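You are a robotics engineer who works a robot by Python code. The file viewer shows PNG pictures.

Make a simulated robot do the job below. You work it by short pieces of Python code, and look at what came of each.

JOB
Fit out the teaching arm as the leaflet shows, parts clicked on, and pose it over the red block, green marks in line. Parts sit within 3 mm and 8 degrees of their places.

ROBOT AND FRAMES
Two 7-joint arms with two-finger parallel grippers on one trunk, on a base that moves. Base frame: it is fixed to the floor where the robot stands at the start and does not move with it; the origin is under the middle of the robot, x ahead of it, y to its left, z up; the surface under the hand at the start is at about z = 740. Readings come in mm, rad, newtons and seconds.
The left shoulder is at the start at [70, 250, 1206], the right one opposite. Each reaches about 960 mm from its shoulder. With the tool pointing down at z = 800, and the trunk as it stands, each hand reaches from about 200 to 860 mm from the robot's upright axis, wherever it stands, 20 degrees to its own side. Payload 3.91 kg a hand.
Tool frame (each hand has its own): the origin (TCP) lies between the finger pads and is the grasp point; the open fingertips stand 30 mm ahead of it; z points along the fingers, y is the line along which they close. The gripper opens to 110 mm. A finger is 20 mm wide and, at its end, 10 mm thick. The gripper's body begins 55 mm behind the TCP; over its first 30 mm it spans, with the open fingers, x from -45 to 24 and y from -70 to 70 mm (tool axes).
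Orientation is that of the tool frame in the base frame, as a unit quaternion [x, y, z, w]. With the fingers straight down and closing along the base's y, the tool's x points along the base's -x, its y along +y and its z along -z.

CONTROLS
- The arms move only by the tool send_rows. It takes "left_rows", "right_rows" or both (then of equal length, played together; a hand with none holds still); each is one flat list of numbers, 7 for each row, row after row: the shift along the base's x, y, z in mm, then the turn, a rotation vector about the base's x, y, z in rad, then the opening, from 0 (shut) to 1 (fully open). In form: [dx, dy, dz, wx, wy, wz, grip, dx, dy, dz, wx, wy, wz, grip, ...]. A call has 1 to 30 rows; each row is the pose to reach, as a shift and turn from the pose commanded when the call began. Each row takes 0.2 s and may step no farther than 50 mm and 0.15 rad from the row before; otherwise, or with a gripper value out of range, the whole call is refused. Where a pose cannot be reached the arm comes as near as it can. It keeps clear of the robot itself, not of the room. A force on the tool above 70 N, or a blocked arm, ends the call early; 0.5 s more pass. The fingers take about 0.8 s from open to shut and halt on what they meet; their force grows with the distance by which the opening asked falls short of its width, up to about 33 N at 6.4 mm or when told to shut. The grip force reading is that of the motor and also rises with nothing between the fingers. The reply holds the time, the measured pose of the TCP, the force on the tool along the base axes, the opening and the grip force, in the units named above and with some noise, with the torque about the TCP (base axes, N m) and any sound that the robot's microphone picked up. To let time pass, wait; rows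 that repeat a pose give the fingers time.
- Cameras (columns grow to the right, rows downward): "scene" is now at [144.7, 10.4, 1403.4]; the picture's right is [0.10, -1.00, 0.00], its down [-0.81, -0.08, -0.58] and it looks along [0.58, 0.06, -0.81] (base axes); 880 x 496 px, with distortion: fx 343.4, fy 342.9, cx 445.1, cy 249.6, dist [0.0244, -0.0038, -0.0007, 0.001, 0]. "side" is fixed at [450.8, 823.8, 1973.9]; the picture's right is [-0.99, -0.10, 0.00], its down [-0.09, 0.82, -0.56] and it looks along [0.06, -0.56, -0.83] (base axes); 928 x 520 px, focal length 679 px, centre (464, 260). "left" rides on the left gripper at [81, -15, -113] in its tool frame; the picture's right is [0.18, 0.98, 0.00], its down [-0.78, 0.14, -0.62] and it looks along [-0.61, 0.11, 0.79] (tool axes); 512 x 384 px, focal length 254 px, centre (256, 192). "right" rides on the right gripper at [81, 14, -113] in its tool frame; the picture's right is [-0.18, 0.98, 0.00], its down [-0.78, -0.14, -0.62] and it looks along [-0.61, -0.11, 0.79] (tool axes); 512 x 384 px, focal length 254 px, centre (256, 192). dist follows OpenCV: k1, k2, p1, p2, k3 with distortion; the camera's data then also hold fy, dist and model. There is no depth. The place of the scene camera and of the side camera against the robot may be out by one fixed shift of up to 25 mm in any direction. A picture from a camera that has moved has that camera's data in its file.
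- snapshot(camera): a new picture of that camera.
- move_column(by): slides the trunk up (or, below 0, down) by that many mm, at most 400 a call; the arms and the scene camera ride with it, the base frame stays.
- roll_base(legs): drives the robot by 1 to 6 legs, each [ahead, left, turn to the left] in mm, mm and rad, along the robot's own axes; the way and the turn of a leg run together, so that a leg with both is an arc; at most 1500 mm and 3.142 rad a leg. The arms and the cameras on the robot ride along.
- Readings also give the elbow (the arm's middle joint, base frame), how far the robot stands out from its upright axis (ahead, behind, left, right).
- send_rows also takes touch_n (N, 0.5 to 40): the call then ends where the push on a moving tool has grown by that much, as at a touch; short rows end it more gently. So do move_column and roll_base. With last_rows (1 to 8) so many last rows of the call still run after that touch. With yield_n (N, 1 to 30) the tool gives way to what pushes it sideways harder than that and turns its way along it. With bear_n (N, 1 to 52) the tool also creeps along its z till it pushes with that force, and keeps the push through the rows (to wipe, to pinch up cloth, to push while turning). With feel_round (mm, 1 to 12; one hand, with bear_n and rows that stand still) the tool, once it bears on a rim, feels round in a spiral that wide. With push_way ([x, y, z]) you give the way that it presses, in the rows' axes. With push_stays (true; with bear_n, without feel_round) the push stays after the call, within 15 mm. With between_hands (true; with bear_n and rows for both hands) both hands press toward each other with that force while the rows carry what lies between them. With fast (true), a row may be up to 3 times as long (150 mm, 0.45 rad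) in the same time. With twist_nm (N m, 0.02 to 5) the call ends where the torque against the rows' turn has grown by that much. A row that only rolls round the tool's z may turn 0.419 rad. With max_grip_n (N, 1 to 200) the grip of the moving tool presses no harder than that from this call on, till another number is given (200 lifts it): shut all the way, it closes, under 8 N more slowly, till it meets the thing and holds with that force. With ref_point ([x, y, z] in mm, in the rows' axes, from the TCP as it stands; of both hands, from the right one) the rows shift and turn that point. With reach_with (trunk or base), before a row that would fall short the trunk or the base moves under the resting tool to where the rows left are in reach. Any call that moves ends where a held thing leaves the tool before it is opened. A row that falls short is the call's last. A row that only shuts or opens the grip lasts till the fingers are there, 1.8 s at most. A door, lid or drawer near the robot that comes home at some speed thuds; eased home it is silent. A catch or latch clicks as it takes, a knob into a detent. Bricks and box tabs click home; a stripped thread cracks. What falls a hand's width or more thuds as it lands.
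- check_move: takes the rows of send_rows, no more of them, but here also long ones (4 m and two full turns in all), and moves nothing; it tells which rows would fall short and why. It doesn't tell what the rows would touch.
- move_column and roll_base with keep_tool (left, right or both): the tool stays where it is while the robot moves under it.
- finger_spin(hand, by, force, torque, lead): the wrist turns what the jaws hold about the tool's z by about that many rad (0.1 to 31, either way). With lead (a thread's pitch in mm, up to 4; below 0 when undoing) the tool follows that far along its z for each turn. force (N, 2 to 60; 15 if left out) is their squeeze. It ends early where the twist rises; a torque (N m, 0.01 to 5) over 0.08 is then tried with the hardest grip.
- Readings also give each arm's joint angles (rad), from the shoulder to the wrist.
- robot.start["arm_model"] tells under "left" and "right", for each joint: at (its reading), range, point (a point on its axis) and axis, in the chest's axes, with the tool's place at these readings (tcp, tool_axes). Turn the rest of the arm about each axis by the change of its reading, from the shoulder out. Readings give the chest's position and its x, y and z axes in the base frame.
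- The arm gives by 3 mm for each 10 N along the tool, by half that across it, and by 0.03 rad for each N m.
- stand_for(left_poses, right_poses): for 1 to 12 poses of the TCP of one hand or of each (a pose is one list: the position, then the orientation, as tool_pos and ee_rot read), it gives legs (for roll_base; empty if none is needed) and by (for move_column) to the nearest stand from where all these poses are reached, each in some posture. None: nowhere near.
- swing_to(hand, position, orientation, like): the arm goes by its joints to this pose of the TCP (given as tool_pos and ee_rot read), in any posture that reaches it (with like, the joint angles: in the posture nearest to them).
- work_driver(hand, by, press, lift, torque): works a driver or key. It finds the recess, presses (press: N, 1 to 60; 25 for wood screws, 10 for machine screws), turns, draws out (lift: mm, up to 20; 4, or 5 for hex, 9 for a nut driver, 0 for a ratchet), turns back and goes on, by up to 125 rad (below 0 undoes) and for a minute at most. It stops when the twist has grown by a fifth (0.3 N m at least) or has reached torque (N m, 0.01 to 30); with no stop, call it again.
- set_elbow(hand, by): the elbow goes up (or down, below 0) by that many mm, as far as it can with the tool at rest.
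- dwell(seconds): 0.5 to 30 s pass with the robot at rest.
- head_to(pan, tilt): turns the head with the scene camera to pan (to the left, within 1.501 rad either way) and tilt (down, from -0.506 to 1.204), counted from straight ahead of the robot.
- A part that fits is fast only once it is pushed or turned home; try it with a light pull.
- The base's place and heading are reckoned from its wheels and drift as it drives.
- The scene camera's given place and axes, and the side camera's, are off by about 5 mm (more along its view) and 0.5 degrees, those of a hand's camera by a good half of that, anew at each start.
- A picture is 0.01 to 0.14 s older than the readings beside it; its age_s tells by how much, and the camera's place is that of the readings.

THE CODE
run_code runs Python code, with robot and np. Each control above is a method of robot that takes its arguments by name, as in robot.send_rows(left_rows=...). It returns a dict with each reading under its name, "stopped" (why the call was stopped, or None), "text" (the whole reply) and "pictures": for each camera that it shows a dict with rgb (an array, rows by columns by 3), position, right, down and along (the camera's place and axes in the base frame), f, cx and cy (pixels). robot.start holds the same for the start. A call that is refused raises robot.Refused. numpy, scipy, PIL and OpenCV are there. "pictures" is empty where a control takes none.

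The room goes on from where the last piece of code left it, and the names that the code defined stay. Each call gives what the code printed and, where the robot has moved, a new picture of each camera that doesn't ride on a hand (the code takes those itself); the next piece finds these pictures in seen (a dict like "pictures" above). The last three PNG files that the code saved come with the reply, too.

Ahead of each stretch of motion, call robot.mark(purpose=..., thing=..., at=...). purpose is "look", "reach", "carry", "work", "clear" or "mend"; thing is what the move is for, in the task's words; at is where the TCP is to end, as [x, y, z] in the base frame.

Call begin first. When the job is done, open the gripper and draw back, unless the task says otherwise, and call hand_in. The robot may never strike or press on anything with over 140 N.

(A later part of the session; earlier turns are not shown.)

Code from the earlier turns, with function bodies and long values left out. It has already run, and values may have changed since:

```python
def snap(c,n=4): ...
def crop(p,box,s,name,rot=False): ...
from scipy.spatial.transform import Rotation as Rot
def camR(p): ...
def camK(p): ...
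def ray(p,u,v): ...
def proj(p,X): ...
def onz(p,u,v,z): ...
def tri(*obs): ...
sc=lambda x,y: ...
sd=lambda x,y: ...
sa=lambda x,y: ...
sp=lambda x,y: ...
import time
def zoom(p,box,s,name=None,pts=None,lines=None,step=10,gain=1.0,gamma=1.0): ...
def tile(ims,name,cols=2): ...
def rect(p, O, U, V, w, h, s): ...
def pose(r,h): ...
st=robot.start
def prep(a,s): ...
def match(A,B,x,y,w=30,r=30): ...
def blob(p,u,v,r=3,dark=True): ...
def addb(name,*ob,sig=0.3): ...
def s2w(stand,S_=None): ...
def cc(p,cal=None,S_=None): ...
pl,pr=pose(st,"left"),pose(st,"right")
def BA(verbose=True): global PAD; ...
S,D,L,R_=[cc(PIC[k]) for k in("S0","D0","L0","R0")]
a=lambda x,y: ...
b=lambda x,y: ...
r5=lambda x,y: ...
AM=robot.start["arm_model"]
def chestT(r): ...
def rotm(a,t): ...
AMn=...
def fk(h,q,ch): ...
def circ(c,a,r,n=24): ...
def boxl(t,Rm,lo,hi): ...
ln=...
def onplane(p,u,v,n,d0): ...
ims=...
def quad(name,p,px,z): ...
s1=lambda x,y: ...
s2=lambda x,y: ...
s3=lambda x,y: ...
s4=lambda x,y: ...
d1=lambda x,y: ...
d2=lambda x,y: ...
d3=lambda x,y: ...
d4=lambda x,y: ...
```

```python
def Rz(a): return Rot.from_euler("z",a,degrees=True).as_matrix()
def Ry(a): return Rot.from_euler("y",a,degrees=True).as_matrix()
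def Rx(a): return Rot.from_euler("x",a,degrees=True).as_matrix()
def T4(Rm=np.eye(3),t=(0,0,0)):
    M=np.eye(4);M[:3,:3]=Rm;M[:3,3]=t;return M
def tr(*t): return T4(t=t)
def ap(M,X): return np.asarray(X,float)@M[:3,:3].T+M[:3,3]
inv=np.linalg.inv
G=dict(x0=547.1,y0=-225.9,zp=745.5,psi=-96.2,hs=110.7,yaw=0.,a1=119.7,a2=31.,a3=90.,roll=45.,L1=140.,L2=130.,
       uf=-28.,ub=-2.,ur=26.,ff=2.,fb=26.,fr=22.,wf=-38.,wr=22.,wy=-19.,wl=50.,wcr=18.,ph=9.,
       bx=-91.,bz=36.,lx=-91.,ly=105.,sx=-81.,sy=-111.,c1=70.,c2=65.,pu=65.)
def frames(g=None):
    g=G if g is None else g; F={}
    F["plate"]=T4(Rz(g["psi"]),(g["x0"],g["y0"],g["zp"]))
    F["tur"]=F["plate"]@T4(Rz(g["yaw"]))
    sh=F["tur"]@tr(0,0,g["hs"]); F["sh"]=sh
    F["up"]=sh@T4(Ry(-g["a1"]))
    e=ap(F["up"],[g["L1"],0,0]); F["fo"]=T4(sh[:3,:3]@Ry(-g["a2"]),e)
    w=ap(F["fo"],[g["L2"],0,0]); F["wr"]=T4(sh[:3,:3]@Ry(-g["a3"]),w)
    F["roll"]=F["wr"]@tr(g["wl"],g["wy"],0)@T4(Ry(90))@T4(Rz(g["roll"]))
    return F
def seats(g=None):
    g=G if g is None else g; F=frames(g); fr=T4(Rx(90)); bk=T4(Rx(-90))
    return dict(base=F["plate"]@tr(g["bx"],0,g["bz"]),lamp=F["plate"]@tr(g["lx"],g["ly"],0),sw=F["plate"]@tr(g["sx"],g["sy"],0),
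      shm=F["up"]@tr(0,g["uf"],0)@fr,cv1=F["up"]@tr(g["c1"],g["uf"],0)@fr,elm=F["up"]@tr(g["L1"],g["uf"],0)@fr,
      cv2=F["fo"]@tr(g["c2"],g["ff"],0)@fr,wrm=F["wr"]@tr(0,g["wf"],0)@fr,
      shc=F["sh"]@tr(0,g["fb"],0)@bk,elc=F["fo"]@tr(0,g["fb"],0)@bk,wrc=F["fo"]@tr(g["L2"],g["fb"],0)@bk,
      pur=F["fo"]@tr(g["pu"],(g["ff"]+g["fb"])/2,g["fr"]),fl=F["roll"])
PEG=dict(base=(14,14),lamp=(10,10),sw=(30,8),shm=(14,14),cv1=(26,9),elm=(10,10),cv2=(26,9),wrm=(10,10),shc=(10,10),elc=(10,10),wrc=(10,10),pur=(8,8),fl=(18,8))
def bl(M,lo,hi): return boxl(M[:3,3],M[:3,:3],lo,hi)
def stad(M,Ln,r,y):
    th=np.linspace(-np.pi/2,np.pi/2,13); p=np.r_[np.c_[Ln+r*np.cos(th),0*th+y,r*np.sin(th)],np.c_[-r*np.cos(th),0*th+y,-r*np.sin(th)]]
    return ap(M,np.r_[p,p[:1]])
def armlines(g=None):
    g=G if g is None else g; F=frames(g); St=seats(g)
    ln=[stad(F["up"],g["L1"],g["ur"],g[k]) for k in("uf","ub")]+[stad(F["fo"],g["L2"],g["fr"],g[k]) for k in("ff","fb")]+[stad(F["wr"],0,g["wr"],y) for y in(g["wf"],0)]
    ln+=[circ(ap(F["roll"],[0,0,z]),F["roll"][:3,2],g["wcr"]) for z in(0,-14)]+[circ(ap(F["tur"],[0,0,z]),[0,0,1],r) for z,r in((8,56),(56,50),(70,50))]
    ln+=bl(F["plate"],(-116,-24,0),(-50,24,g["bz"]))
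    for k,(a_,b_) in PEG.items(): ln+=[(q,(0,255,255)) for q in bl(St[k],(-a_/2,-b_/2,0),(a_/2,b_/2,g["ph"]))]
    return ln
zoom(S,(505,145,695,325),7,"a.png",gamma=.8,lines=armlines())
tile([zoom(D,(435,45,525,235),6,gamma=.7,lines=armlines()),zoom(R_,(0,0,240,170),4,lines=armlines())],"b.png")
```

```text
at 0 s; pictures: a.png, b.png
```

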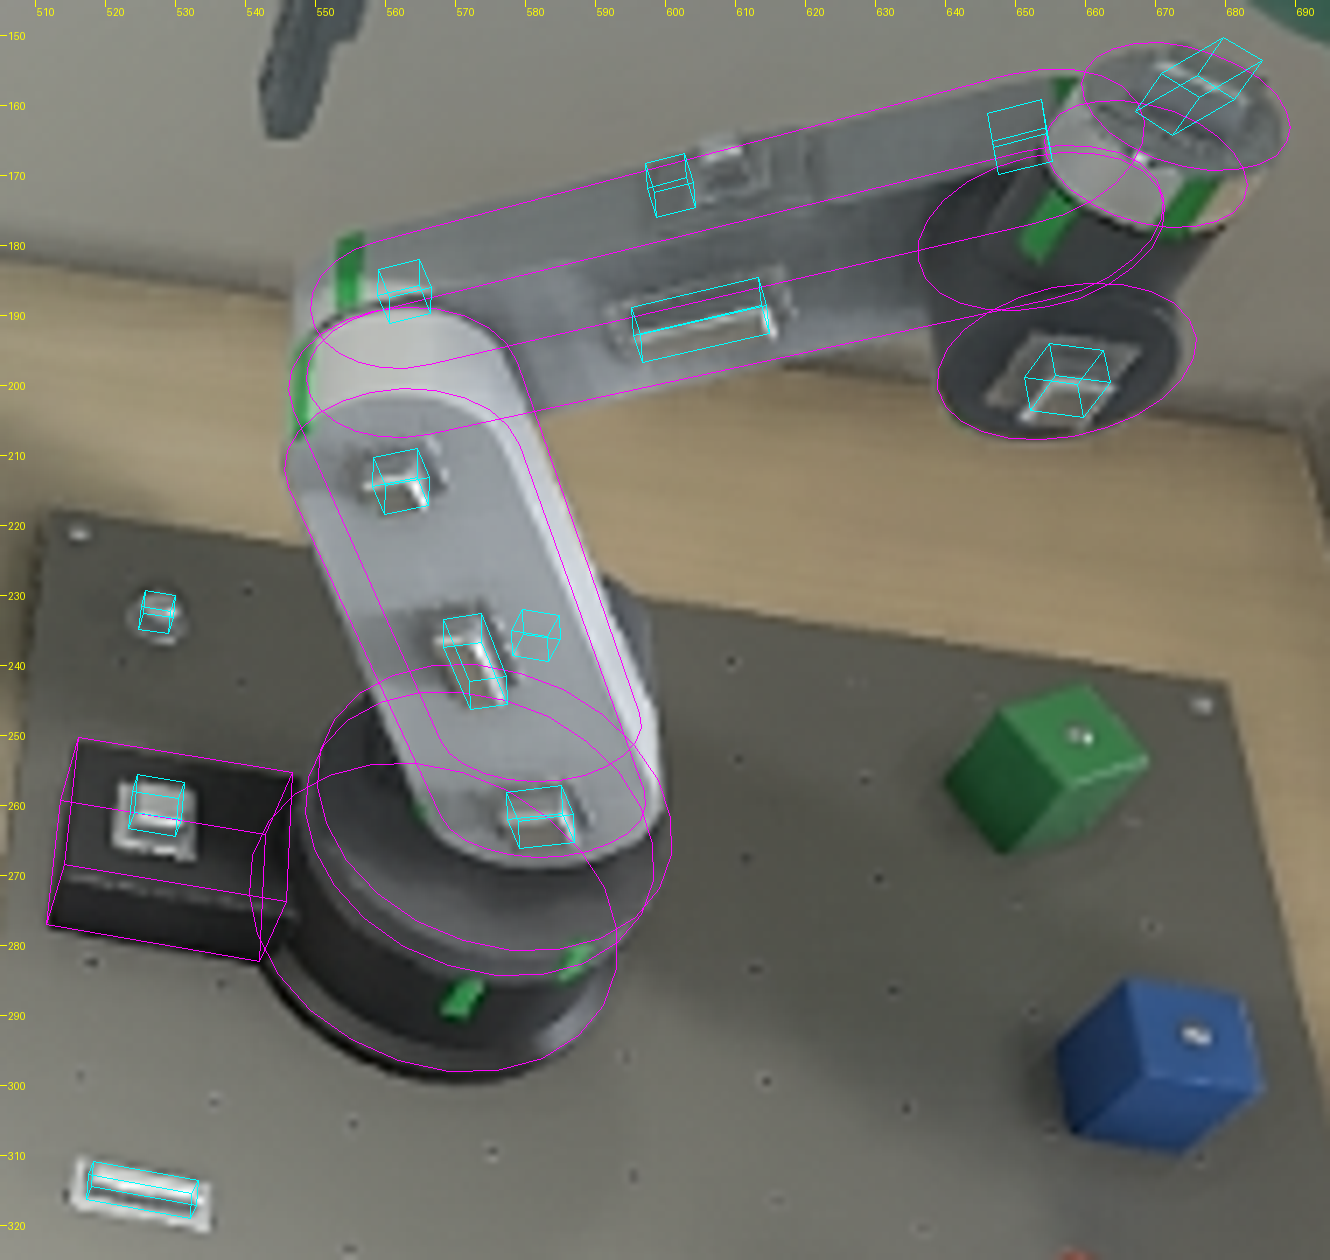

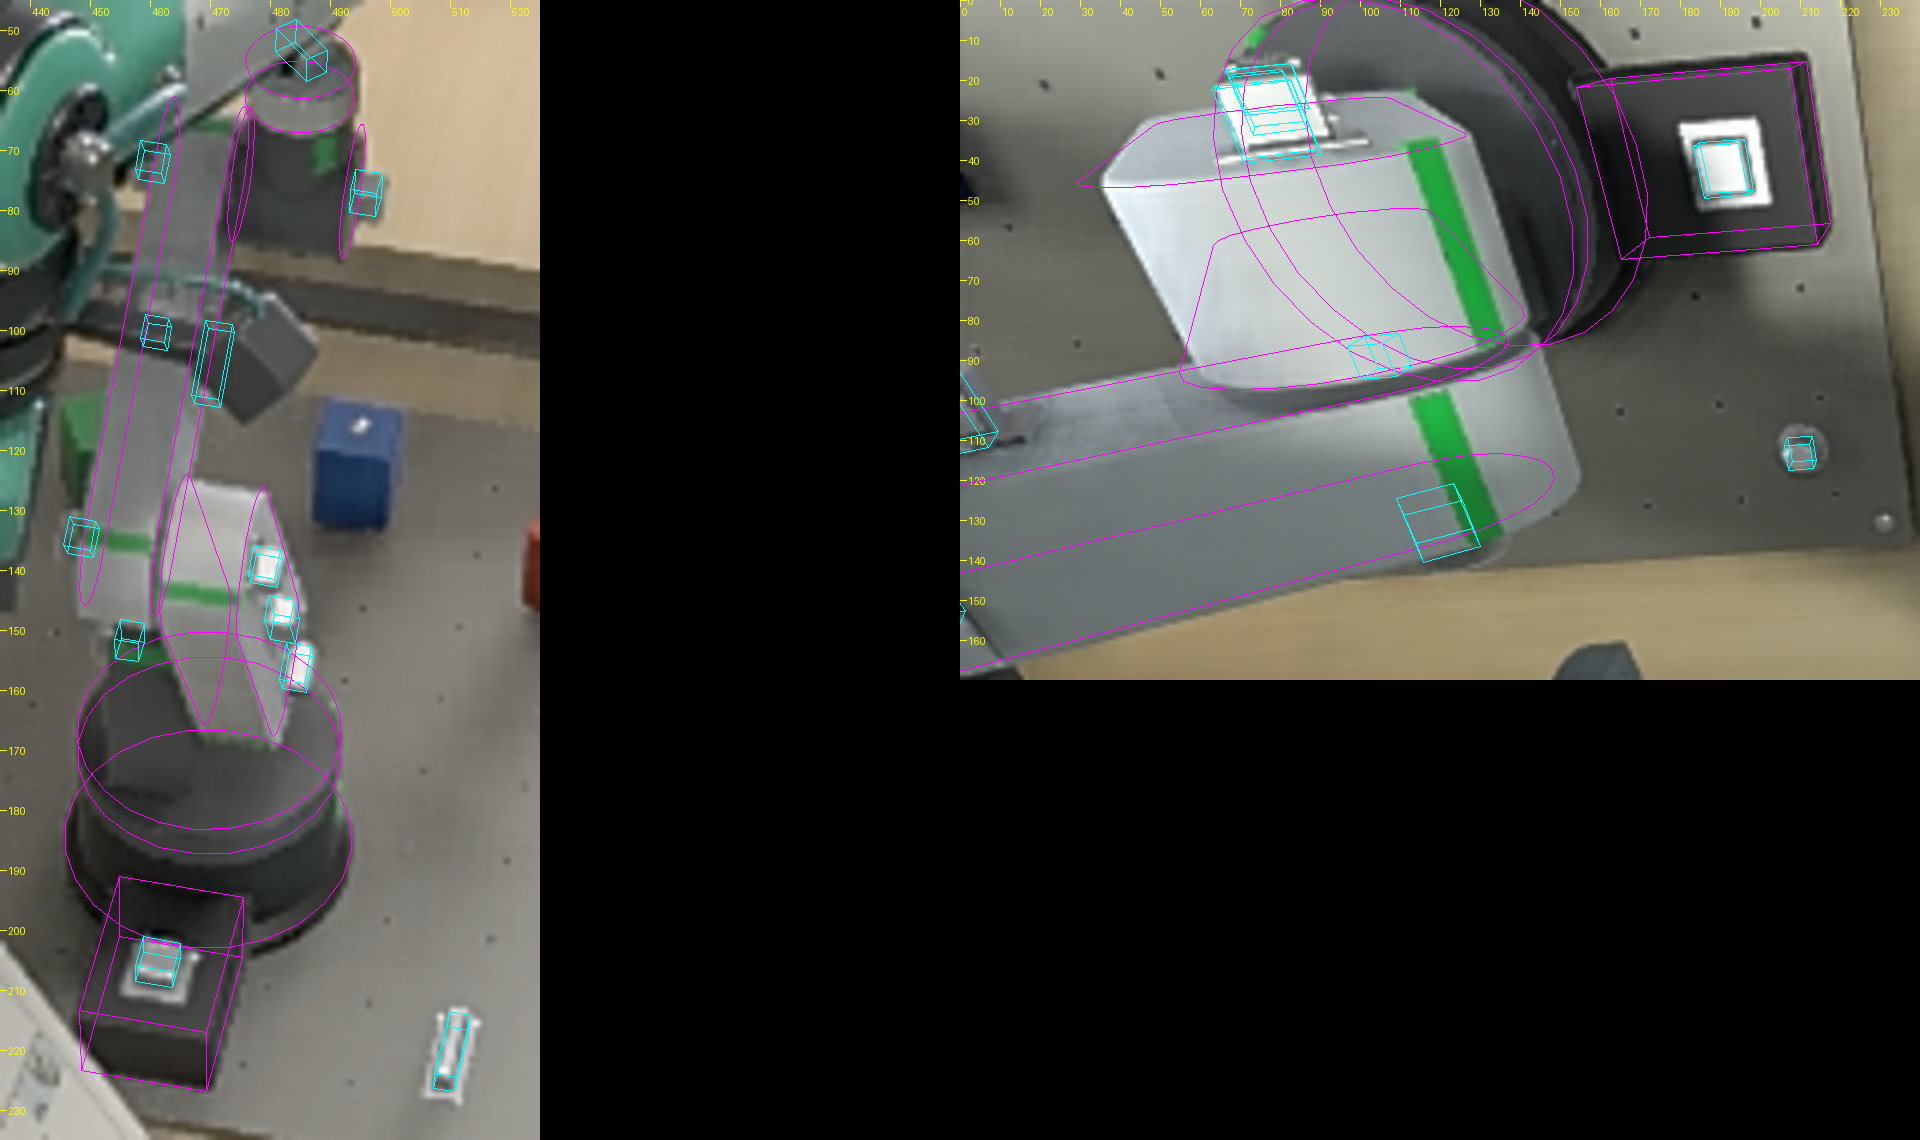

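```python
import os; print(os.cpu_count())
G.update(pu=75.,roll=-35.,a3=84.,bz=33.,ph=10.)
def rotb(a,t):
    t=np.asarray(t,float)[...,None,None]; K=np.array([[0,-a[2],a[1]],[a[2],0,-a[0]],[-a[1],a[0],0]]); return np.eye(3)+np.sin(t)*K+(1-np.cos(t))*(K@K)
def sang(a,p,q):
    p=p-(p@a)[...,None]*a; q=q-(q@a)[...,None]*a; return np.arctan2(np.cross(p,q)@a,(p*q).sum(-1))
def dav(Rb,a1,a2,a3):
    v=Rb@a3; c=a1@a2; n=np.cross(a1,a2); al=(c*(a2@a3)-v@a1)/(c*c-1); be=(c*(v@a1)-a2@a3)/(c*c-1)
    g=np.sqrt(np.clip((1-al**2-be**2-2*al*be*c)/(n@n),0,None)); out=[]
    for s in(1,-1):
        z=al[:,None]*a1+be[:,None]*a2+s*g[:,None]*n
        t2=sang(a2,np.broadcast_to(a3,z.shape),z); t1=sang(a1,z,v)
        R3=np.swapaxes(rotb(a1,t1)@rotb(a2,t2),1,2)@Rb; t3=sang(a3,np.broadcast_to(a2,z.shape),R3@a2); out.append(np.c_[t1,t2,t3])
    return out
wrap=lambda a:(a+np.pi)%(2*np.pi)-np.pi
def ik(h,M,ch,n=72,mg=0.03):
    m=AMn[h]; Mc=inv(T4(ch[1],ch[0]))@M; Rt=Mc[:3,:3]@m["T"].T; W=Mc[:3,3]+Rt@(m["P"][5]-m["tcp"]); Sh=m["P"][1]; A=m["A"]
    d=np.linalg.norm(W-Sh)
    if "tab" not in m:
        q4=np.linspace(.12,m["rng"][3,1],400); m["tab"]=(q4,np.linalg.norm(rotb(A[3],q4-m["at"][3])@(m["P"][5]-m["P"][3])+m["P"][3]-Sh,axis=1))
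    q4t,dt=m["tab"]; i0=dt.argmax()
    if d>dt[i0]-1 or d<dt[-1]: return np.zeros((0,7))
    q4=np.interp(-d,-dt[i0:],q4t[i0:]); R4=rotm(A[3],q4-m["at"][3]); w=(R4@(m["P"][5]-m["P"][3])+m["P"][3]-Sh)/d; nn=(W-Sh)/d
    ax=np.cross(w,nn); R0=rotm(ax/(np.linalg.norm(ax)+1e-12),np.arctan2(np.linalg.norm(ax),w@nn))
    Rs=rotb(nn,np.linspace(0,2*np.pi,n,endpoint=False))@R0
    Rw=np.swapaxes(Rs@R4,1,2)@Rt; Q=[np.c_[s,np.full(n,q4-m["at"][3]),t]+m["at"] for s in dav(Rs,*A[:3]) for t in dav(Rw,*A[4:])]
    Q=wrap(np.concatenate(Q)); return Q[((Q>m["rng"][:,0]+mg)&(Q<m["rng"][:,1]-mg)).all(1)]
def fkb(h,Q,ch):
    m=AMn[h]; N=len(Q); Rm=np.broadcast_to(ch[1],(N,3,3)); t=np.broadcast_to(ch[0],(N,3)); Ps=[];As=[]
    for i in range(7):
        p=Rm@m["P"][i]+t; Ps.append(p); As.append(Rm@m["A"][i]); Rm=Rm@rotb(m["A"][i],Q[:,i]-m["at"][i]); t=p-Rm@m["P"][i]
    return np.stack(Ps,1),np.stack(As,1)
def armsph(h,Q,ch):
    Ps,As=fkb(h,np.atleast_2d(Q),ch); Sh,E,W=Ps[:,1],Ps[:,3],Ps[:,5]; d=W-Ps[:,4]; d/=np.linalg.norm(d,axis=1)[:,None]; u=Ps[:,2]-Sh; u/=np.linalg.norm(u,axis=1)[:,None]
    C=[W+As[:,5]*14,W-As[:,5]*14]+[W-d*s for s in range(40,360,30)]+[E]+[Sh+u*s for s in range(400,150,-50)]
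    r=[47,47]+[48]*11+[64]+[58]*5
    return np.stack(C,1),np.array(r,float)
def surf(lo,hi,d=7):
    g=[np.linspace(l,h_,max(2,int(np.ceil((h_-l)/d))+1)) for l,h_ in zip(lo,hi)]; X=np.stack(np.meshgrid(*g,indexing="ij"),-1).reshape(-1,3)
    return X[((X==np.array(lo,float))|(X==np.array(hi,float))).any(1)]
_HP={}
def handpts(h,g):
    g=int(round(g))
    if (h,g) not in _HP:
        s=-1 if h=="left" else 1; fg=[];bd=[]
        for sg in(1,-1):
            fg+=[surf((-10,g/2,8),(10,g/2+10,30),5)*[1,sg,1],surf((-10,g/2,-45),(10,g/2+15,8))*[1,sg,1]]; bd+=[surf((-13,g/2,-66),(13,g/2+16,-43))*[1,sg,1]]
        bd+=[surf((-24,-63,-103),(24,63,-55),9),surf((-46,-25,-128),(-24,25,-70),9)]+[circ(np.array([0,0,z]),[0,0,1],37) for z in(-105,-115,-125,-135,-145)]
        al=np.array([-.61,-.11*s,.79]); rt=np.array([-.18*s,.98,0]); Rc=np.c_[rt,np.cross(al,rt),al]
        bd+=[surf((-17,-17,-28),(17,17,3))@Rc.T+[81,15*s,-113],surf((30,-2+min(0,15*s)-8,-138),(80,10+max(0,15*s),-120),9)]
        _HP[h,g]=(np.concatenate(fg),np.concatenate(bd))
    return _HP[h,g]
def sbox(X,Mi,lo,hi):
    lo=np.array(lo,float);hi=np.array(hi,float); q=np.abs(ap(Mi,X)-(lo+hi)/2)-(hi-lo)/2
    return np.linalg.norm(np.maximum(q,0),axis=-1)+np.minimum(q.max(-1),0)
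def sstad(X,Mi,Ln,r,y0,y1):
    Y=ap(Mi,X); a=np.hypot(Y[...,0]-np.clip(Y[...,0],0,Ln),Y[...,2])-r; b=np.abs(Y[...,1]-(y0+y1)/2)-abs(y1-y0)/2
    return np.hypot(np.maximum(a,0),np.maximum(b,0))+np.minimum(np.maximum(a,b),0)
def scyl(X,Mi,r,z0,z1):
    Y=ap(Mi,X); a=np.hypot(Y[...,0],Y[...,1])-r; b=np.abs(Y[...,2]-(z0+z1)/2)-abs(z1-z0)/2
    return np.hypot(np.maximum(a,0),np.maximum(b,0))+np.minimum(np.maximum(a,b),0)
ZT=740.
DIM=dict(bm1=(42,42,40),bm2=(42,42,40),sm1=(32,32,32),sm2=(32,32,32),lamp=(30,30,54),sw=(50,20,38),y1=(52,34,12),y2=(52,34,12),cap1=(38,38,18),cap2=(38,38,18),cap3=(38,38,18),pur=(24,24,24),fl=(38,34,12),wh=(60,26,24),f1=(22,14,44),f2=(22,14,44))
ROUND={"lamp","cap1","cap2","cap3"}
def onT(x,y,a): return T4(Rz(a),(x,y,ZT))
PART=dict(bm1=onT(473,375,32.8),bm2=onT(455.6,287.4,64),sm1=onT(441,25.6,1.2),sm2=onT(710.6,438.7,78.3),lamp=onT(471.5,450.5,0),sw=onT(783,87.5,-6.8),y1=onT(829.7,273.3,87.2),y2=onT(812.8,378.9,103.8),
 cap1=onT(787.3,17.6,0),cap2=onT(823.6,143.5,0),cap3=onT(450.3,83.1,0),pur=onT(582.7,447.1,30),fl=onT(444,-30,84.4),wh=onT(456,184,33),f1=onT(496,-49.5,-3),f2=onT(773,232,0))
TAB=T4(Rz(-6.3)); TABi=inv(TAB)
lU=np.array([-74.8,-413.5,0]);lU/=np.linalg.norm(lU); lV=np.array([148.7,-27,261.2]); lV-=lU*(lV@lU); lV/=np.linalg.norm(lV)
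LEAF=T4(np.c_[lU,lV,np.cross(lU,lV)],(566.2,410,742.6)); FOOT=T4(np.c_[lU,np.cross([0,0,1],lU),[0,0,1]],(566.2,410,740))
def env(parts=None,skip=(),g=None):
    g=G if g is None else g; F=frames(g); Fi={k:inv(v) for k,v in F.items()}; E={}
    E["table"]=lambda X:sbox(X,TABi,(357,-475,715),(846,546,ZT))
    E["table2"]=lambda X:sbox(X,TABi,(330,-1500,715),(846,-490,770))
    E["wall"]=lambda X:846-ap(TABi,X)[...,0]
    Li,Fo=inv(LEAF),inv(FOOT)
    E["leaf"]=lambda X:sbox(X,Li,(0,0,-5),(421,302,0)); E["foot"]=lambda X:sbox(X,Fo,(0,0,0),(421,193,4))
    E["plate"]=lambda X:sbox(X,Fi["plate"],(-130,-170,-6),(260,150,0))
    E["box"]=lambda X:sbox(X,Fi["plate"],(-116,-25,0),(0,25,g["bz"]))
    E["tur"]=lambda X:np.minimum(scyl(X,Fi["plate"],52,0,72),sbox(X,Fi["tur"],(-27,1,0),(27,g["fb"],g["hs"]+27)))
    E["up"]=lambda X:sstad(X,Fi["up"],g["L1"],g["ur"],g["uf"],g["ub"]); E["fo"]=lambda X:sstad(X,Fi["fo"],g["L2"],g["fr"]+1,g["ff"],g["fb"])
    E["wr"]=lambda X:np.minimum(sstad(X,Fi["wr"],0,g["wr"],g["wf"],0),scyl(X,Fi["roll"],g["wcr"],-50,0))
    for i,(x,y) in enumerate(((411.5,-375.4),(504.5,-422.4),(607.5,-417.2))):
        E[f"blk{i}"]=lambda X,Mi=tr(-x,-y,0):scyl(X,Mi,24,745,789)
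    for k,M in seats(g).items():
        a_,b_=PEG[k]; E["peg_"+k]=lambda X,Mi=inv(M),a_=a_,b_=b_:sbox(X,Mi,(-a_/2,-b_/2,0),(a_/2,b_/2,10))
    for k,M in (PART if parts is None else parts).items():
        d=DIM[k]
        E[k]=(lambda X,Mi=inv(M),d=d:scyl(X,Mi,d[0]/2,0,d[2])) if k in ROUND else (lambda X,Mi=inv(M),d=d:sbox(X,Mi,(-d[0]/2,-d[1]/2,0),(d[0]/2,d[1]/2,d[2])))
    return {k:v for k,v in E.items() if k not in skip}
def clr(E,X,r=0):
    v={k:float((f(X)-r).min()) for k,f in E.items()}; k=min(v,key=v.get); return round(v[k],1),k
BIG=("table","table2","wall","leaf","tur","up","fo","wr")
def armclr(h,Q,ch,E):
    C,r=armsph(h,Q,ch); d=np.min([(E[k](C)-r).min(1) for k in BIG],0)
    ds=(sbox(C[:,:16],inv(T4(ch[1],ch[0])),(-55,-158,-150),(148,158,100))-r[:16]).min(1); return d,ds
def chest(x,y,hd,dz): return np.array([x,y,1206.+dz])+Rz(hd)@[8.7,4,0],Rz(hd)
def grasp(k,kap,th,h0=3.,off=0.):
    # tool pose in the part frame: tool x (camera side) points to azimuth kap; th>0 lowers the camera
    Rg=Rz(kap)@np.diag([1.,-1,-1])@Ry(-th); d=DIM[k]; wd=d[0] if abs(np.cos(np.radians(kap)))>.7 else d[1]
    c,s=np.cos(np.radians(th)),abs(np.sin(np.radians(th))); z=h0+30*c+10*s
    pad=np.stack(np.meshgrid(np.arange(-9.5,10),[0],np.arange(-30,30.1)),-1).reshape(-1,3)@Rg.T+[0,0,z]; e=Rz(kap)[:,0]
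    m=pad[:,2]<min(d[2],h0+26); 
    return T4(Rg,np.array([0,0,z])-e*((pad[m]@e).mean()-off))
q=ik("left",T4(pl[1],pl[0]),chestT(st)); print(len(q),q[np.abs(q-st["left_joint angles"]).sum(1).argmin()].round(2).tolist())
print(np.round(grasp("bm1",0,30),2))
t0=time.time();E=env(); 
for i in range(20): armclr("left",ik("left",T4(pl[1],pl[0]),chestT(st)),chestT(st),E)
print((time.time()-t0)/20)
```

```text
2
46 [0.89, 1.02, -0.65, 1.9, 1.33, -1.96, 0.67]
[[ 0.9  0.  -0.5  8.3]
 [ 0.  -1.   0.   0. ]
 [-0.5  0.  -0.9 34. ]
 [ 0.   0.   0.   1. ]]
0.010441231727600097
at 0 s; pictures: none, as the robot has not moved
```

```python
SEQ=[("bm1","base"),("lamp","lamp"),("sw","sw"),("bm2","shm"),("y2","cv1"),("y1","cv2"),("sm1","elm"),("sm2","wrm"),("cap3","shc"),("cap1","elc"),("cap2","wrc"),("pur","pur"),("fl","fl"),("wh","wh"),("f1","fa"),("f2","fb")]
def allseats(g=None):
    St=seats(g); St["wh"]=St["fl"]@tr(0,0,12); St["fa"]=St["wh"]@tr(21,0,24)@T4(Rz(90)); St["fb"]=St["wh"]@tr(-21,0,24)@T4(Rz(90)); return St
def width(k,kap): return DIM[k][1] if abs(np.cos(np.radians(kap)))>.7 or k in ROUND else DIM[k][0]
def handclr(h,M,g,E):
    f,b=handpts(h,g); Ef={k:v for k,v in E.items() if k not in("table","plate","box","foot")}
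    return clr(Ef,ap(M,f)),clr(E,ap(M,b))
def options(h,k,seat,parts,g=None,ths=(0,-15,15,-30,30,-45,45,-60,60)):
    St=allseats(g); E=env(parts,skip=(k,"peg_"+seat),g=g); out=[]
    kaps=range(0,360,30) if k in ROUND else (0,90,180,270); syms=kaps if (k in ROUND or DIM[k][0]==DIM[k][1]) else (0,180)
    host={"shm":"up","cv1":"up","elm":"up","cv2":"fo","wrm":"wr","shc":"tur","elc":"fo","wrc":"fo","pur":"fo","fl":"wr","wh":"fl","fa":"wh","fb":"wh"}.get(seat)
    def sc_(M,gw,hs=None):
        f,b=handpts(h,gw); cf=clr({a:v for a,v in E.items() if a not in("table","plate","box","foot",hs)},ap(M,f)); cb=clr(E,ap(M,b))
        return min((cf[0]*3,cf[1]),cb)
    for th in ths:
        pk={kap:parts[k]@grasp(k,kap,th) for kap in kaps}; pl_={kap:St[seat]@grasp(k,kap,th) for kap in kaps}
        cp={kap:sc_(M,width(k,kap)+14) for kap,M in pk.items()}; cq={kap:sc_(M,width(k,kap)+10,host) for kap,M in pl_.items()}
        for kap in kaps:
            for s in syms:
                k2=(kap+s)%360; out.append(dict(th=th,kap=kap,k2=k2,pick=pk[kap],place=pl_[k2],cp=cp[kap],cq=cq[k2]))
    return out
OPT={}; parts=dict(PART); ENVS={}
t0=time.time()
for k,seat in SEQ:
    OPT["left",k]=o=options("left",k,seat,parts); ENVS[k]=env(parts,skip=(k,))
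    print(k,seat)
    for th in (0,-15,15,-30,30,-45,45,-60,60):
        a_={x["kap"]:int(x["cp"][0]) for x in o if x["th"]==th and x["cp"][0]>=9}; b_={x["k2"]:int(x["cq"][0]) for x in o if x["th"]==th and x["cq"][0]>=9}
        if any(x["th"]==th and x["cp"][0]>=9 and x["cq"][0]>=9 for x in o) and (abs(th)<=30 or k in("bm1","cap1","cap2","cap3")): print("   ",th,"pick",a_,"place",b_)
    parts[k]=allseats()[seat]
print(time.time()-t0)
```

```text
0: 70, 330: 67} place {0: 25, 30: 23, 60: 25, 90: 37, 120: 41, 150: 23, 180: 25, 210: 23, 240: 25, 330: 23}
    -15 pick {0: 72, 30: 72, 60: 72, 90: 66, 120: 60, 150: 70, 180: 70, 210: 63, 240: 60, 270: 72, 300: 72, 330: 72} place {0: 25, 30: 12, 60: 18, 90: 19, 120: 20, 150: 12, 180: 15, 210: 24, 240: 28, 270: 26, 300: 32, 330: 34}
    15 pick {0: 57, 30: 63, 60: 60, 90: 72, 120: 72, 150: 72, 180: 72, 210: 72, 240: 70, 270: 66, 300: 45, 330: 24} place {0: 15, 30: 24, 60: 31, 90: 25, 120: 47, 150: 34, 180: 25, 210: 11, 240: 18, 330: 10}
    -30 pick {0: 64, 30: 60, 60: 59, 90: 58, 120: 49, 150: 48, 180: 48, 210: 49, 240: 50, 270: 64, 300: 64, 330: 64} place {0: 25, 210: 23, 240: 42, 270: 50, 300: 53, 330: 48}
    30 pick {0: 40, 30: 49, 60: 50, 90: 64, 120: 64, 150: 64, 180: 64, 210: 60, 240: 38, 270: 33, 300: 13} place {30: 23, 60: 11, 120: 27, 150: 48, 180: 25}
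sw sw
    0 pick {90: 14, 180: 31, 270: 14} place {0: 22, 180: 22, 270: 33}
    -15 pick {90: 14, 270: 13} place {0: 29, 180: 13, 90: 14}
    15 pick {90: 13, 180: 41, 270: 14} place {0: 13, 180: 29, 90: 10, 270: 60}
    -30 pick {0: 48, 90: 14, 270: 13} place {0: 28, 90: 53}
    30 pick {90: 13, 180: 36, 270: 14} place {180: 28, 270: 64}
bm2 shm
    0 pick {0: 60, 90: 65, 180: 60, 270: 54} place {0: 24, 180: 18}
    -15 pick {0: 58, 90: 55, 180: 52, 270: 72} place {0: 21, 180: 28}
    15 pick {0: 52, 90: 72, 180: 58, 270: 11} place {0: 28}
    -30 pick {0: 45, 90: 34, 180: 43, 270: 64} place {180: 22}
    30 pick {0: 43, 90: 64, 180: 45} place {0: 22}
y2 cv1
    0 pick {0: 12, 90: 27} place {0: 50, 180: 50, 90: 9, 270: 9}
    -15 pick {180: 19, 270: 13} place {0: 38, 180: 66, 90: 9, 270: 9}
    15 pick {0: 19, 90: 32} place {0: 66, 180: 38, 90: 9, 270: 9}
    -30 pick {180: 26, 270: 41} place {0: 25, 180: 60, 90: 9, 270: 9}
    30 pick {0: 26, 90: 26} place {0: 60, 180: 24, 90: 9, 270: 9}
y1 cv2
sm1 elm
    0 pick {90: 32, 270: 32} place {0: 67, 90: 39, 180: 67, 270: 39}
    -15 pick {90: 27, 270: 38} place {0: 62, 90: 39, 180: 67, 270: 39}
    15 pick {90: 38, 270: 27} place {0: 67, 90: 39, 180: 62, 270: 39}
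    -30 pick {90: 25, 270: 37} place {0: 47, 90: 38, 180: 67, 270: 38}
    30 pick {90: 37, 270: 25} place {0: 67, 90: 38, 180: 33, 270: 38}
sm2 wrm
    0 pick {0: 14, 90: 24, 180: 18, 270: 24} place {0: 76, 90: 69, 180: 76, 270: 69}
    -15 pick {90: 22, 180: 16} place {0: 70, 90: 70, 180: 73, 270: 73}
    15 pick {0: 45, 270: 37} place {0: 73, 90: 73, 180: 70, 270: 70}
    -30 pick {90: 17, 180: 31} place {0: 56, 90: 69, 180: 68, 270: 57}
    30 pick {0: 64, 270: 18} place {0: 68, 90: 57, 180: 51, 270: 69}
cap3 shc
    0 pick {0: 29, 30: 40, 60: 32, 90: 33, 120: 36, 150: 53, 180: 55, 210: 40, 240: 32, 270: 33, 300: 36, 330: 27} place {0: 47, 30: 28, 120: 19, 150: 40, 180: 47, 210: 28, 240: 32, 270: 35, 300: 47, 330: 44}
    -15 pick {0: 60, 30: 56, 60: 41, 90: 27, 120: 22, 150: 29, 180: 30, 210: 24, 240: 24, 270: 39, 300: 50, 330: 54} place {0: 32, 30: 24, 60: 34, 90: 43, 120: 53, 150: 53, 180: 47, 210: 28, 240: 30, 270: 18, 300: 24, 330: 27}
    15 pick {30: 14, 60: 24, 90: 39, 120: 50, 150: 54, 180: 60, 210: 56, 240: 41, 270: 27} place {0: 47, 150: 17, 180: 32, 210: 24, 240: 34, 270: 55, 300: 63, 330: 54}
    -30 pick {0: 59, 30: 58, 60: 47, 90: 19, 240: 13, 270: 37, 300: 46, 330: 43} place {30: 24, 60: 43, 90: 47, 120: 47, 150: 47, 180: 47, 210: 14}
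    30 pick {60: 13, 90: 37, 120: 46, 150: 43, 180: 59, 210: 58, 240: 47, 270: 19} place {0: 32, 150: 13, 210: 24, 240: 43, 270: 66, 300: 66, 330: 59}
    -45 pick {0: 49, 30: 42, 60: 36, 90: 9, 270: 24, 300: 24, 330: 29} place {30: 24, 60: 51, 90: 51, 120: 51, 150: 51, 180: 43}
    45 pick {90: 29, 120: 29, 150: 29, 180: 52, 210: 42, 240: 34} place {0: 30, 210: 24, 240: 25, 270: 33, 300: 53, 330: 57}
    -60 pick {0: 26, 30: 21, 60: 11, 330: 12} place {30: 27, 60: 28, 90: 29, 120: 42, 150: 45, 180: 34}
    60 pick {150: 12, 180: 33, 210: 16} place {0: 34, 210: 22, 300: 35, 330: 45}
cap1 elc
    0 pick {150: 13, 180: 16} place {0: 72, 30: 72, 60: 72, 90: 72, 120: 72, 150: 73, 180: 73, 210: 73, 240: 73, 270: 72, 300: 72, 330: 72}
    -15 pick {30: 9} place {0: 53, 30: 53, 60: 53, 90: 53, 120: 53, 150: 53, 180: 53, 210: 53, 240: 53, 270: 53, 300: 53, 330: 53}
    15 pick {120: 12, 150: 36, 180: 41, 210: 25} place {0: 67, 30: 67, 60: 67, 90: 67, 120: 45, 150: 67, 180: 67, 210: 59, 240: 67, 270: 67, 300: 67, 330: 67}
    -30 pick {0: 39, 30: 42, 60: 14, 300: 23, 330: 31} place {0: 47, 30: 47, 60: 47, 90: 47, 120: 47, 150: 47, 180: 47, 210: 47, 240: 47, 270: 47, 300: 47, 330: 47}
    30 pick {120: 24, 150: 50, 180: 50, 210: 42, 240: 14} place {0: 63, 30: 64, 60: 62, 90: 55, 150: 57, 180: 54, 210: 25, 240: 52, 270: 53, 300: 64, 330: 64}
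    -45 pick {0: 44, 30: 44, 60: 22, 300: 36, 330: 44} place {0: 36, 30: 25, 60: 29, 90: 42, 120: 51, 150: 48, 180: 47, 210: 48, 240: 45, 270: 39, 300: 40, 330: 47}
    45 pick {120: 30, 150: 30, 180: 30, 210: 28, 240: 21} place {0: 30, 30: 52, 60: 36, 90: 14, 150: 45, 180: 25, 240: 42, 270: 42, 300: 52, 330: 46}
    -60 pick {0: 17, 30: 18, 60: 21, 300: 21, 330: 17} place {0: 17, 60: 14, 90: 38, 120: 35, 150: 22, 180: 21, 210: 22, 240: 26, 270: 14, 300: 19, 330: 32}
cap2 wrc
    15 pick {150: 14, 180: 19} place {0: 67, 30: 67, 60: 67, 90: 67, 120: 67, 150: 67, 180: 67, 210: 67, 240: 67, 270: 67, 300: 67, 330: 67}
    -30 pick {0: 17, 30: 19, 330: 9} place {0: 47, 30: 47, 60: 47, 90: 47, 120: 47, 150: 47, 180: 47, 210: 47, 240: 47, 270: 47, 300: 47, 330: 47}
    30 pick {150: 30, 180: 31, 210: 19} place {0: 70, 30: 70, 60: 70, 90: 67, 120: 60, 150: 61, 180: 55, 210: 62, 240: 60, 270: 67, 300: 70, 330: 70}
    -45 pick {0: 22, 30: 31, 330: 10} place {0: 33, 30: 38, 60: 46, 90: 51, 120: 51, 150: 51, 180: 51, 210: 51, 240: 51, 270: 51, 300: 46, 330: 38}
    45 pick {120: 13, 150: 10, 180: 22, 210: 30} place {0: 63, 30: 63, 60: 63, 90: 61, 120: 23, 150: 35, 180: 17, 210: 42, 240: 46, 270: 61, 300: 63, 330: 63}
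    -60 pick {0: 18, 30: 21} place {0: 9, 30: 22, 60: 35, 90: 51, 120: 55, 150: 55, 180: 55, 210: 55, 240: 55, 270: 51, 300: 35, 330: 22}
pur pur
    0 pick {90: 14} place {0: 24, 90: 24, 180: 24, 270: 24}
    -15 pick {270: 22} place {0: 24, 90: 28, 180: 24, 270: 37}
    15 pick {90: 39} place {0: 24, 90: 37, 180: 24, 270: 28}
    -30 pick {270: 38} place {0: 24, 90: 35, 180: 24, 270: 43}
    30 pick {90: 38} place {0: 24, 90: 43, 180: 24, 270: 35}
fl fl
    0 pick {0: 10, 90: 44, 180: 10, 270: 20} place {0: 76, 180: 76, 90: 76, 270: 76}
    -15 pick {0: 10, 90: 23, 180: 11, 270: 50} place {0: 75, 180: 75, 90: 75, 270: 75}
    15 pick {0: 11, 90: 50, 180: 10} place {0: 75, 180: 75, 90: 75, 270: 75}
    -30 pick {0: 10, 180: 19, 270: 54} place {0: 71, 180: 71, 90: 71, 270: 71}
    30 pick {0: 19, 90: 54, 180: 10} place {0: 71, 180: 71, 90: 71, 270: 71}
wh wh
    0 pick {0: 49, 90: 47, 180: 49, 270: 47} place {0: 44, 180: 44, 90: 68, 270: 68}
    -15 pick {0: 64, 90: 33, 180: 34, 270: 62} place {0: 44, 180: 44, 90: 69, 270: 69}
    15 pick {0: 29, 90: 62, 180: 64, 270: 13} place {0: 44, 180: 44, 90: 69, 270: 69}
    -30 pick {0: 64, 90: 18, 180: 18, 270: 64} place {0: 44, 180: 44, 90: 68, 270: 68}
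    30 pick {90: 64, 180: 64} place {0: 44, 180: 44, 90: 68, 270: 68}
f1 fa
    0 pick {90: 11, 180: 13, 270: 9} place {0: 76, 180: 76, 90: 76, 270: 76}
    -15 pick {0: 20, 90: 19} place {0: 74, 180: 74, 90: 75, 270: 72}
    15 pick {180: 32} place {0: 74, 180: 74, 90: 72, 270: 75}
    -30 pick {0: 26} place {0: 70, 180: 70, 90: 72, 270: 64}
    30 pick {180: 26} place {0: 70, 180: 70, 90: 64, 270: 72}
f2 fb
    0 pick {90: 37, 180: 24, 270: 37} place {0: 24, 180: 24, 90: 39, 270: 39}
    -15 pick {0: 30, 90: 34, 180: 19, 270: 40} place {0: 24, 180: 24, 90: 30, 270: 52}
    15 pick {90: 40, 180: 12, 270: 34} place {0: 24, 180: 24, 90: 52, 270: 30}
    -30 pick {0: 32, 90: 31, 270: 42} place {0: 24, 180: 24, 90: 21, 270: 60}
    30 pick {90: 42, 270: 31} place {0: 24, 180: 24, 90: 60, 270: 21}
14.852935075759888
at 0 s; pictures: none, as the robot has not moved
```

```python
SEQ[4]=("y1","cv1");SEQ[5]=("y2","cv2")
parts=dict(PART)
for k,seat in SEQ:
    if k in("y1","y2"): OPT["left",k]=options("left",k,seat,parts)
    ENVS[k]=env(parts,skip=(k,)); parts[k]=allseats()[seat]
for k in("bm1","y1"):
    for th in (0,-15,15,-30,30,-45,45,-60,60):
        o=OPT["left",k]; print(k,th,{x["kap"]:int(x["cp"][0]) for x in o if x["th"]==th and x["cp"][0]>=5},{x["k2"]:int(x["cq"][0]) for x in o if x["th"]==th and x["cq"][0]>=5})
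E0=env()
def best(h,M,ch,E=None,n=36):
    Q=ik(h,M,ch,n,mg=.1)
    if not len(Q): return -99,None
    d,ds=armclr(h,Q,ch,E or E0); s=np.minimum(d,ds+15); i=s.argmax(); return float(s[i]),Q[i]
def evalstand(ch,maxth=45):
    res={}
    for k,seat in SEQ:
        o=sorted([x for x in OPT["left",k] if x["cp"][0]>=9 and x["cq"][0]>=8 and abs(x["th"])<=(60 if k=="bm1" else maxth)],key=lambda x:abs(x["th"])); cP={};cQ={}; res[k]=None
        for x in o:
            a_=(x["th"],x["kap"]); b_=(x["th"],x["k2"])
            if a_ not in cP: cP[a_]=best("left",x["pick"],ch)[0]
            if cP[a_]<15: continue
            if b_ not in cQ: cQ[b_]=best("left",x["place"],ch)[0]
            if cQ[b_]>=15: res[k]=abs(x["th"]); break
        if res[k] is None: res[k]="P" if max(cP.values(),default=0)<15 else "Q"
    return res
t0=time.time()
for x_,y_,hd,dz in [(150,0,-6,200),(200,0,-6,280),(150,0,-30,200),(220,-100,-6,280),(260,-50,-6,280),(200,0,-30,280),(200,-100,-30,280)]:
    print(x_,y_,hd,dz,list(evalstand(chest(x_,y_,hd,dz)).values()),round(time.time()-t0))
```

```text
bm1 0 {0: 28, 90: 42, 180: 28, 270: 42} {}
bm1 -15 {0: 37, 90: 35, 180: 20, 270: 28} {}
bm1 15 {0: 20, 90: 28, 180: 37, 270: 29} {}
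bm1 -30 {0: 25, 90: 25, 180: 12, 270: 13} {}
bm1 30 {0: 12, 90: 13, 180: 25} {}
bm1 -45 {0: 12, 90: 12, 180: 6} {}
bm1 45 {0: 6, 180: 12} {}
bm1 -60 {} {}
bm1 60 {} {}
y1 0 {} {0: 50, 180: 50, 90: 9, 270: 9}
y1 -15 {} {0: 38, 180: 66, 90: 9, 270: 9}
y1 15 {90: 29} {0: 66, 180: 38, 90: 9, 270: 9}
y1 -30 {270: 20} {0: 25, 180: 60, 90: 9, 270: 9}
y1 30 {90: 20} {0: 60, 180: 24, 90: 9, 270: 9}
y1 -45 {270: 8} {0: 9, 180: 43, 90: 9, 270: 9}
y1 45 {90: 8} {0: 43, 180: 12, 90: 9, 270: 9}
y1 -60 {} {180: 22, 90: 9, 270: 9}
y1 60 {} {0: 23, 90: 9, 270: 9}
150 0 -6 200 ['P', 'Q', 0, 0, 'P', 15, 0, 15, 'Q', 'Q', 'Q', 0, 15, 15, 30, 'P'] 1
200 0 -6 280 ['P', 'Q', 0, 15, 'P', 0, 0, 15, 'Q', 'Q', 'Q', 0, 15, 15, 30, 15] 2
150 0 -30 200 ['P', 0, 0, 0, 15, 0, 0, 15, 45, 45, 'Q', 0, 0, 0, 0, 0] 3
220 -100 -6 280 ['P', 0, 0, 0, 'P', 0, 0, 15, 45, 'Q', 'Q', 0, 0, 0, 0, 0] 3
260 -50 -6 280 ['P', 0, 0, 0, 15, 0, 0, 15, 45, 'Q', 'Q', 0, 0, 0, 15, 0] 4
200 0 -30 280 ['P', 0, 0, 0, 15, 0, 0, 15, 45, 45, 'Q', 0, 0, 0, 0, 0] 4
200 -100 -30 280 ['P', 0, 0, 0, 15, 0, 0, 15, 45, 45, 'Q', 0, 0, 0, 0, 0] 5
at 0 s; pictures: none, as the robot has not moved
```

```python
def showopt(h,k,seat,g,ths,parts=PART,kaps=(0,90,180,270),gw=8):
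    St=allseats(g); E=env(parts,skip=(k,"peg_"+seat),g=g)
    for th in ths:
        row=[]
        for kap in kaps:
            M=St[seat]@grasp(k,kap,th,h0=10 if k[:2]=="bm" else 3); a_,b_=handclr(h,M,width(k,kap)+gw,E); row.append((kap,int(a_[0]),a_[1],int(b_[0]),b_[1]))
        print(th,[r for r in row if r[3]>-3 and r[1]>-3])
for yaw,a1 in((0,119.7),(-30,119.7)):
    print("yaw",yaw); g=dict(G,yaw=yaw,a1=a1); showopt("left","bm1","base",g,(-60,-45,-30,-20,-10,10,20,30,45,60,75))
```

```text
yaw 0
-60 [(0, 21, 'tur', -2, 'leaf'), (90, -1, 'tur', 16, 'up'), (270, -1, 'tur', 18, 'tur')]
-45 [(0, 25, 'tur', -1, 'leaf'), (90, 0, 'tur', -2, 'up')]
-30 []
-20 []
-10 []
10 []
20 [(180, 29, 'tur', 1, 'leaf')]
30 [(90, -1, 'tur', 1, 'tur'), (180, 27, 'tur', -2, 'leaf')]
45 [(90, 0, 'tur', 6, 'tur'), (180, 25, 'tur', -2, 'leaf'), (270, 0, 'tur', 4, 'up')]
60 [(90, -1, 'tur', 18, 'tur'), (180, 21, 'tur', -2, 'leaf'), (270, -1, 'tur', 16, 'up')]
75 []
yaw -30
-60 [(0, 21, 'tur', -2, 'leaf'), (90, -1, 'tur', 14, 'peg_shm')]
-45 [(0, 25, 'tur', -1, 'leaf'), (90, 0, 'tur', 10, 'peg_shm')]
-30 [(90, -1, 'tur', -1, 'up')]
-20 []
-10 []
10 []
20 [(180, 29, 'tur', 1, 'leaf')]
30 [(180, 27, 'tur', -2, 'leaf'), (270, -1, 'tur', -1, 'up')]
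45 [(90, 0, 'tur', 13, 'tur'), (180, 25, 'tur', -2, 'leaf'), (270, 0, 'tur', 10, 'peg_shm')]
60 [(90, -1, 'tur', 19, 'tur'), (180, 21, 'tur', -2, 'leaf'), (270, -1, 'tur', 14, 'peg_shm')]
75 []
at 0 s; pictures: none, as the robot has not moved
```

```python
stands=[(x_,y_,hd,dz) for x_,y_,hd in((200,-50,-30),(280,-100,-30),(300,-200,-30),(330,-100,-6),(300,0,-6),(300,0,20),(350,100,20),(330,-300,-6)) for dz in(150,290)]
t0=time.time()
for yaw in(0,-30):
    g=dict(G,yaw=yaw); St=allseats(g); parts=dict(PART)
    for k,seat in SEQ[:8]: parts[k]=St[seat]
    Eg=env(parts,g=g)
    for h in("left","right"):
        for seat in("shc","elc","wrc"):
            E=env(parts,skip=("peg_"+seat,),g=g); row=[]
            cand=[]
            for th in(0,15,-15,30,-30,45,-45):
                for kap in range(0,360,30):
                    M=St[seat]@grasp("cap1",kap,th); b_=handclr(h,M,48,E)[1]
                    if b_[0]>12: cand.append((th,kap,M))
            for s in stands:
                ch=chest(*s); r_="-"
                for th,kap,M in cand:
                    if best(h,M,ch,Eg,24)[0]>15: r_=abs(th);break
                row.append(r_)
            print(yaw,h,seat,*row,round(time.time()-t0))
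for h in("left","right"):
    for k in("cap1","cap2","cap3"):
        E=env(skip=(k,)); cand=[]
        for th in(0,15,-15,30,-30,45,-45):
            for kap in range(0,360,30):
                M=PART[k]@grasp(k,kap,th); a_,b_=handclr(h,M,52,E)
                if b_[0]>12 and a_[0]>3: cand.append((th,kap,M))
        print(h,k,["".join(sorted({str(abs(th)//15) for th,kap,M in cand if best(h,M,chest(*s),E0,24)[0]>15})) for s in stands])
```

```text
0 left shc 45 45 45 45 45 45 45 45 45 45 - - - - 45 45 2
0 left elc 45 45 45 45 45 45 45 45 45 45 45 45 - - 45 45 4
0 left wrc 45 45 45 45 45 45 45 45 45 45 - - - - 45 45 7
0 right shc 45 - 45 45 45 45 45 45 45 45 45 45 45 45 45 45 8
0 right elc 45 45 45 45 45 45 45 45 45 45 45 45 45 45 45 45 11
0 right wrc 45 45 45 45 45 45 45 45 45 45 45 45 45 45 45 45 14
-30 left shc 30 45 15 30 45 15 45 45 - - - - - - 30 15 15
-30 left elc 30 30 - 45 - 45 - 45 45 - - - - - 45 30 17
-30 left wrc 15 15 30 0 45 30 15 30 45 - - - - - 30 15 18
-30 right shc 15 45 15 30 15 15 15 15 15 15 15 15 15 15 15 15 19
-30 right elc 30 30 30 30 30 30 30 30 30 30 30 30 30 30 30 30 21
-30 right wrc 0 15 0 0 0 0 0 0 0 0 0 0 0 0 0 0 22
left cap1 ['123', '123', '123', '123', '123', '123', '123', '123', '123', '12', '1', '', '1', '', '123', '123']
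left cap2 ['1', '12', '123', '12', '12', '12', '123', '12', '12', '1', '1', '', '1', '', '123', '12']
left cap3 ['0123', '0123', '0123', '0123', '0123', '0123', '0123', '0123', '0123', '0123', '0123', '0123', '0123', '0123', '0123', '0123']
right cap1 ['', '', '', '', '', '', '123', '123', '123', '123', '123', '123', '123', '123', '', '']
right cap2 ['', '', '', '', '', '', '', '', '12', '', '123', '12', '12', '12', '', '']
right cap3 ['0123', '12', '0123', '12', '2', '', '012', '012', '0123', '0123', '0123', '0123', '0123', '0123', '', '']
at 0 s; pictures: none, as the robot has not moved
```

```python
r=robot.check_move(left_rows=[-50,0,-100,0,0,0,1, -100,-100,-150,0,-0.5,0,1]); print(r)
print(robot.stand_for(left_poses=[[800,150,800,0,1,0,0],[450,0,800,0,1,0,0]]))
g30=dict(G,yaw=-30); parts=dict(PART)
SEQ[0]=("bm2","base");SEQ[3]=("bm1","shm")
for k,seat in SEQ:
    OPT["left",k]=options("left",k,seat,parts,g=g30); parts[k]=allseats(g30)[seat]
for x in OPT["left","bm2"]:
    if x["th"]==-60 and x["k2"]==90: x["cq"]=(14,"ok"); print(x["kap"],x["cp"])
E0=env(g=g30)
def evalstand(ch,maxth=45,thr=22):
    res={}
    for k,seat in SEQ:
        o=sorted([x for x in OPT["left",k] if x["cp"][0]>=9 and x["cq"][0]>=8 and abs(x["th"])<=(60 if k=="bm2" else maxth)],key=lambda x:abs(x["th"])); cP={};cQ={}; res[k]=None
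        for x in o:
            a_=(x["th"],x["kap"]); b_=(x["th"],x["k2"])
            if a_ not in cP: cP[a_]=best("left",x["pick"],ch)[0]
            if cP[a_]<thr: continue
            if b_ not in cQ: cQ[b_]=best("left",x["place"],ch)[0]
            if cQ[b_]>=thr: res[k]=abs(x["th"]); break
        if res[k] is None: res[k]="P" if max(cP.values(),default=0)<thr else "Q"
    return res
out=[]
for x_ in(170,220,270):
  for y_ in(-120,-40,40):
    for hd in(-20,-35,-50):
      for dz in(170,270):
        v=list(evalstand(chest(x_,y_,hd,dz)).values()); out.append((sum(200 if isinstance(a_,str) else a_ for a_ in v),x_,y_,hd,dz,v))
out.sort(key=lambda a:a[0]); print([k for k,_ in SEQ])
for o in out[:10]: print(o)
```

```text
{'stopped': None, 'text': 'every row is in reach', 'every row is in reach': '', 'pictures': {}}
{'stopped': None, 'text': 'legs: [[150.0, -75.0, 0.0]]\nby: 0.0', 'legs': [[150.0, -75.0, 0.0]], 'by': 0.0, 'pictures': {}}
0 (2.2, 'wh')
90 (-2.5, 'leaf')
180 (-15.8, 'bm1')
270 (20.0, 'bm1')
['bm2', 'lamp', 'sw', 'bm1', 'y1', 'y2', 'sm1', 'sm2', 'cap3', 'cap1', 'cap2', 'pur', 'fl', 'wh', 'f1', 'f2']
(195, 170, -40, -50, 270, [60, 15, 15, 0, 15, 0, 0, 15, 30, 30, 15, 0, 0, 0, 0, 0])
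(195, 220, -120, -35, 270, [60, 15, 15, 0, 15, 0, 0, 15, 30, 30, 15, 0, 0, 0, 0, 0])
(210, 170, -120, -35, 170, [60, 15, 15, 0, 15, 0, 0, 15, 30, 45, 15, 0, 0, 0, 0, 0])
(210, 170, -40, -50, 170, [60, 15, 30, 0, 15, 0, 0, 15, 15, 45, 15, 0, 0, 0, 0, 0])
(210, 220, -120, -20, 270, [60, 15, 15, 0, 15, 0, 0, 15, 30, 45, 15, 0, 0, 0, 0, 0])
(210, 220, 40, -50, 270, [60, 15, 15, 0, 15, 0, 0, 15, 30, 45, 15, 0, 0, 0, 0, 0])
(210, 270, -40, -35, 270, [60, 15, 30, 0, 15, 0, 0, 15, 30, 30, 15, 0, 0, 0, 0, 0])
(225, 170, -40, -35, 170, [60, 15, 30, 0, 15, 0, 0, 15, 30, 45, 15, 0, 0, 0, 0, 0])
(225, 170, 40, -50, 170, [60, 15, 30, 0, 15, 0, 0, 15, 30, 45, 15, 0, 0, 0, 0, 0])
(225, 170, 40, -50, 270, [60, 15, 15, 0, 15, 0, 0, 15, 45, 45, 15, 0, 0, 0, 0, 0])
at 0 s; pictures: scene, side
```

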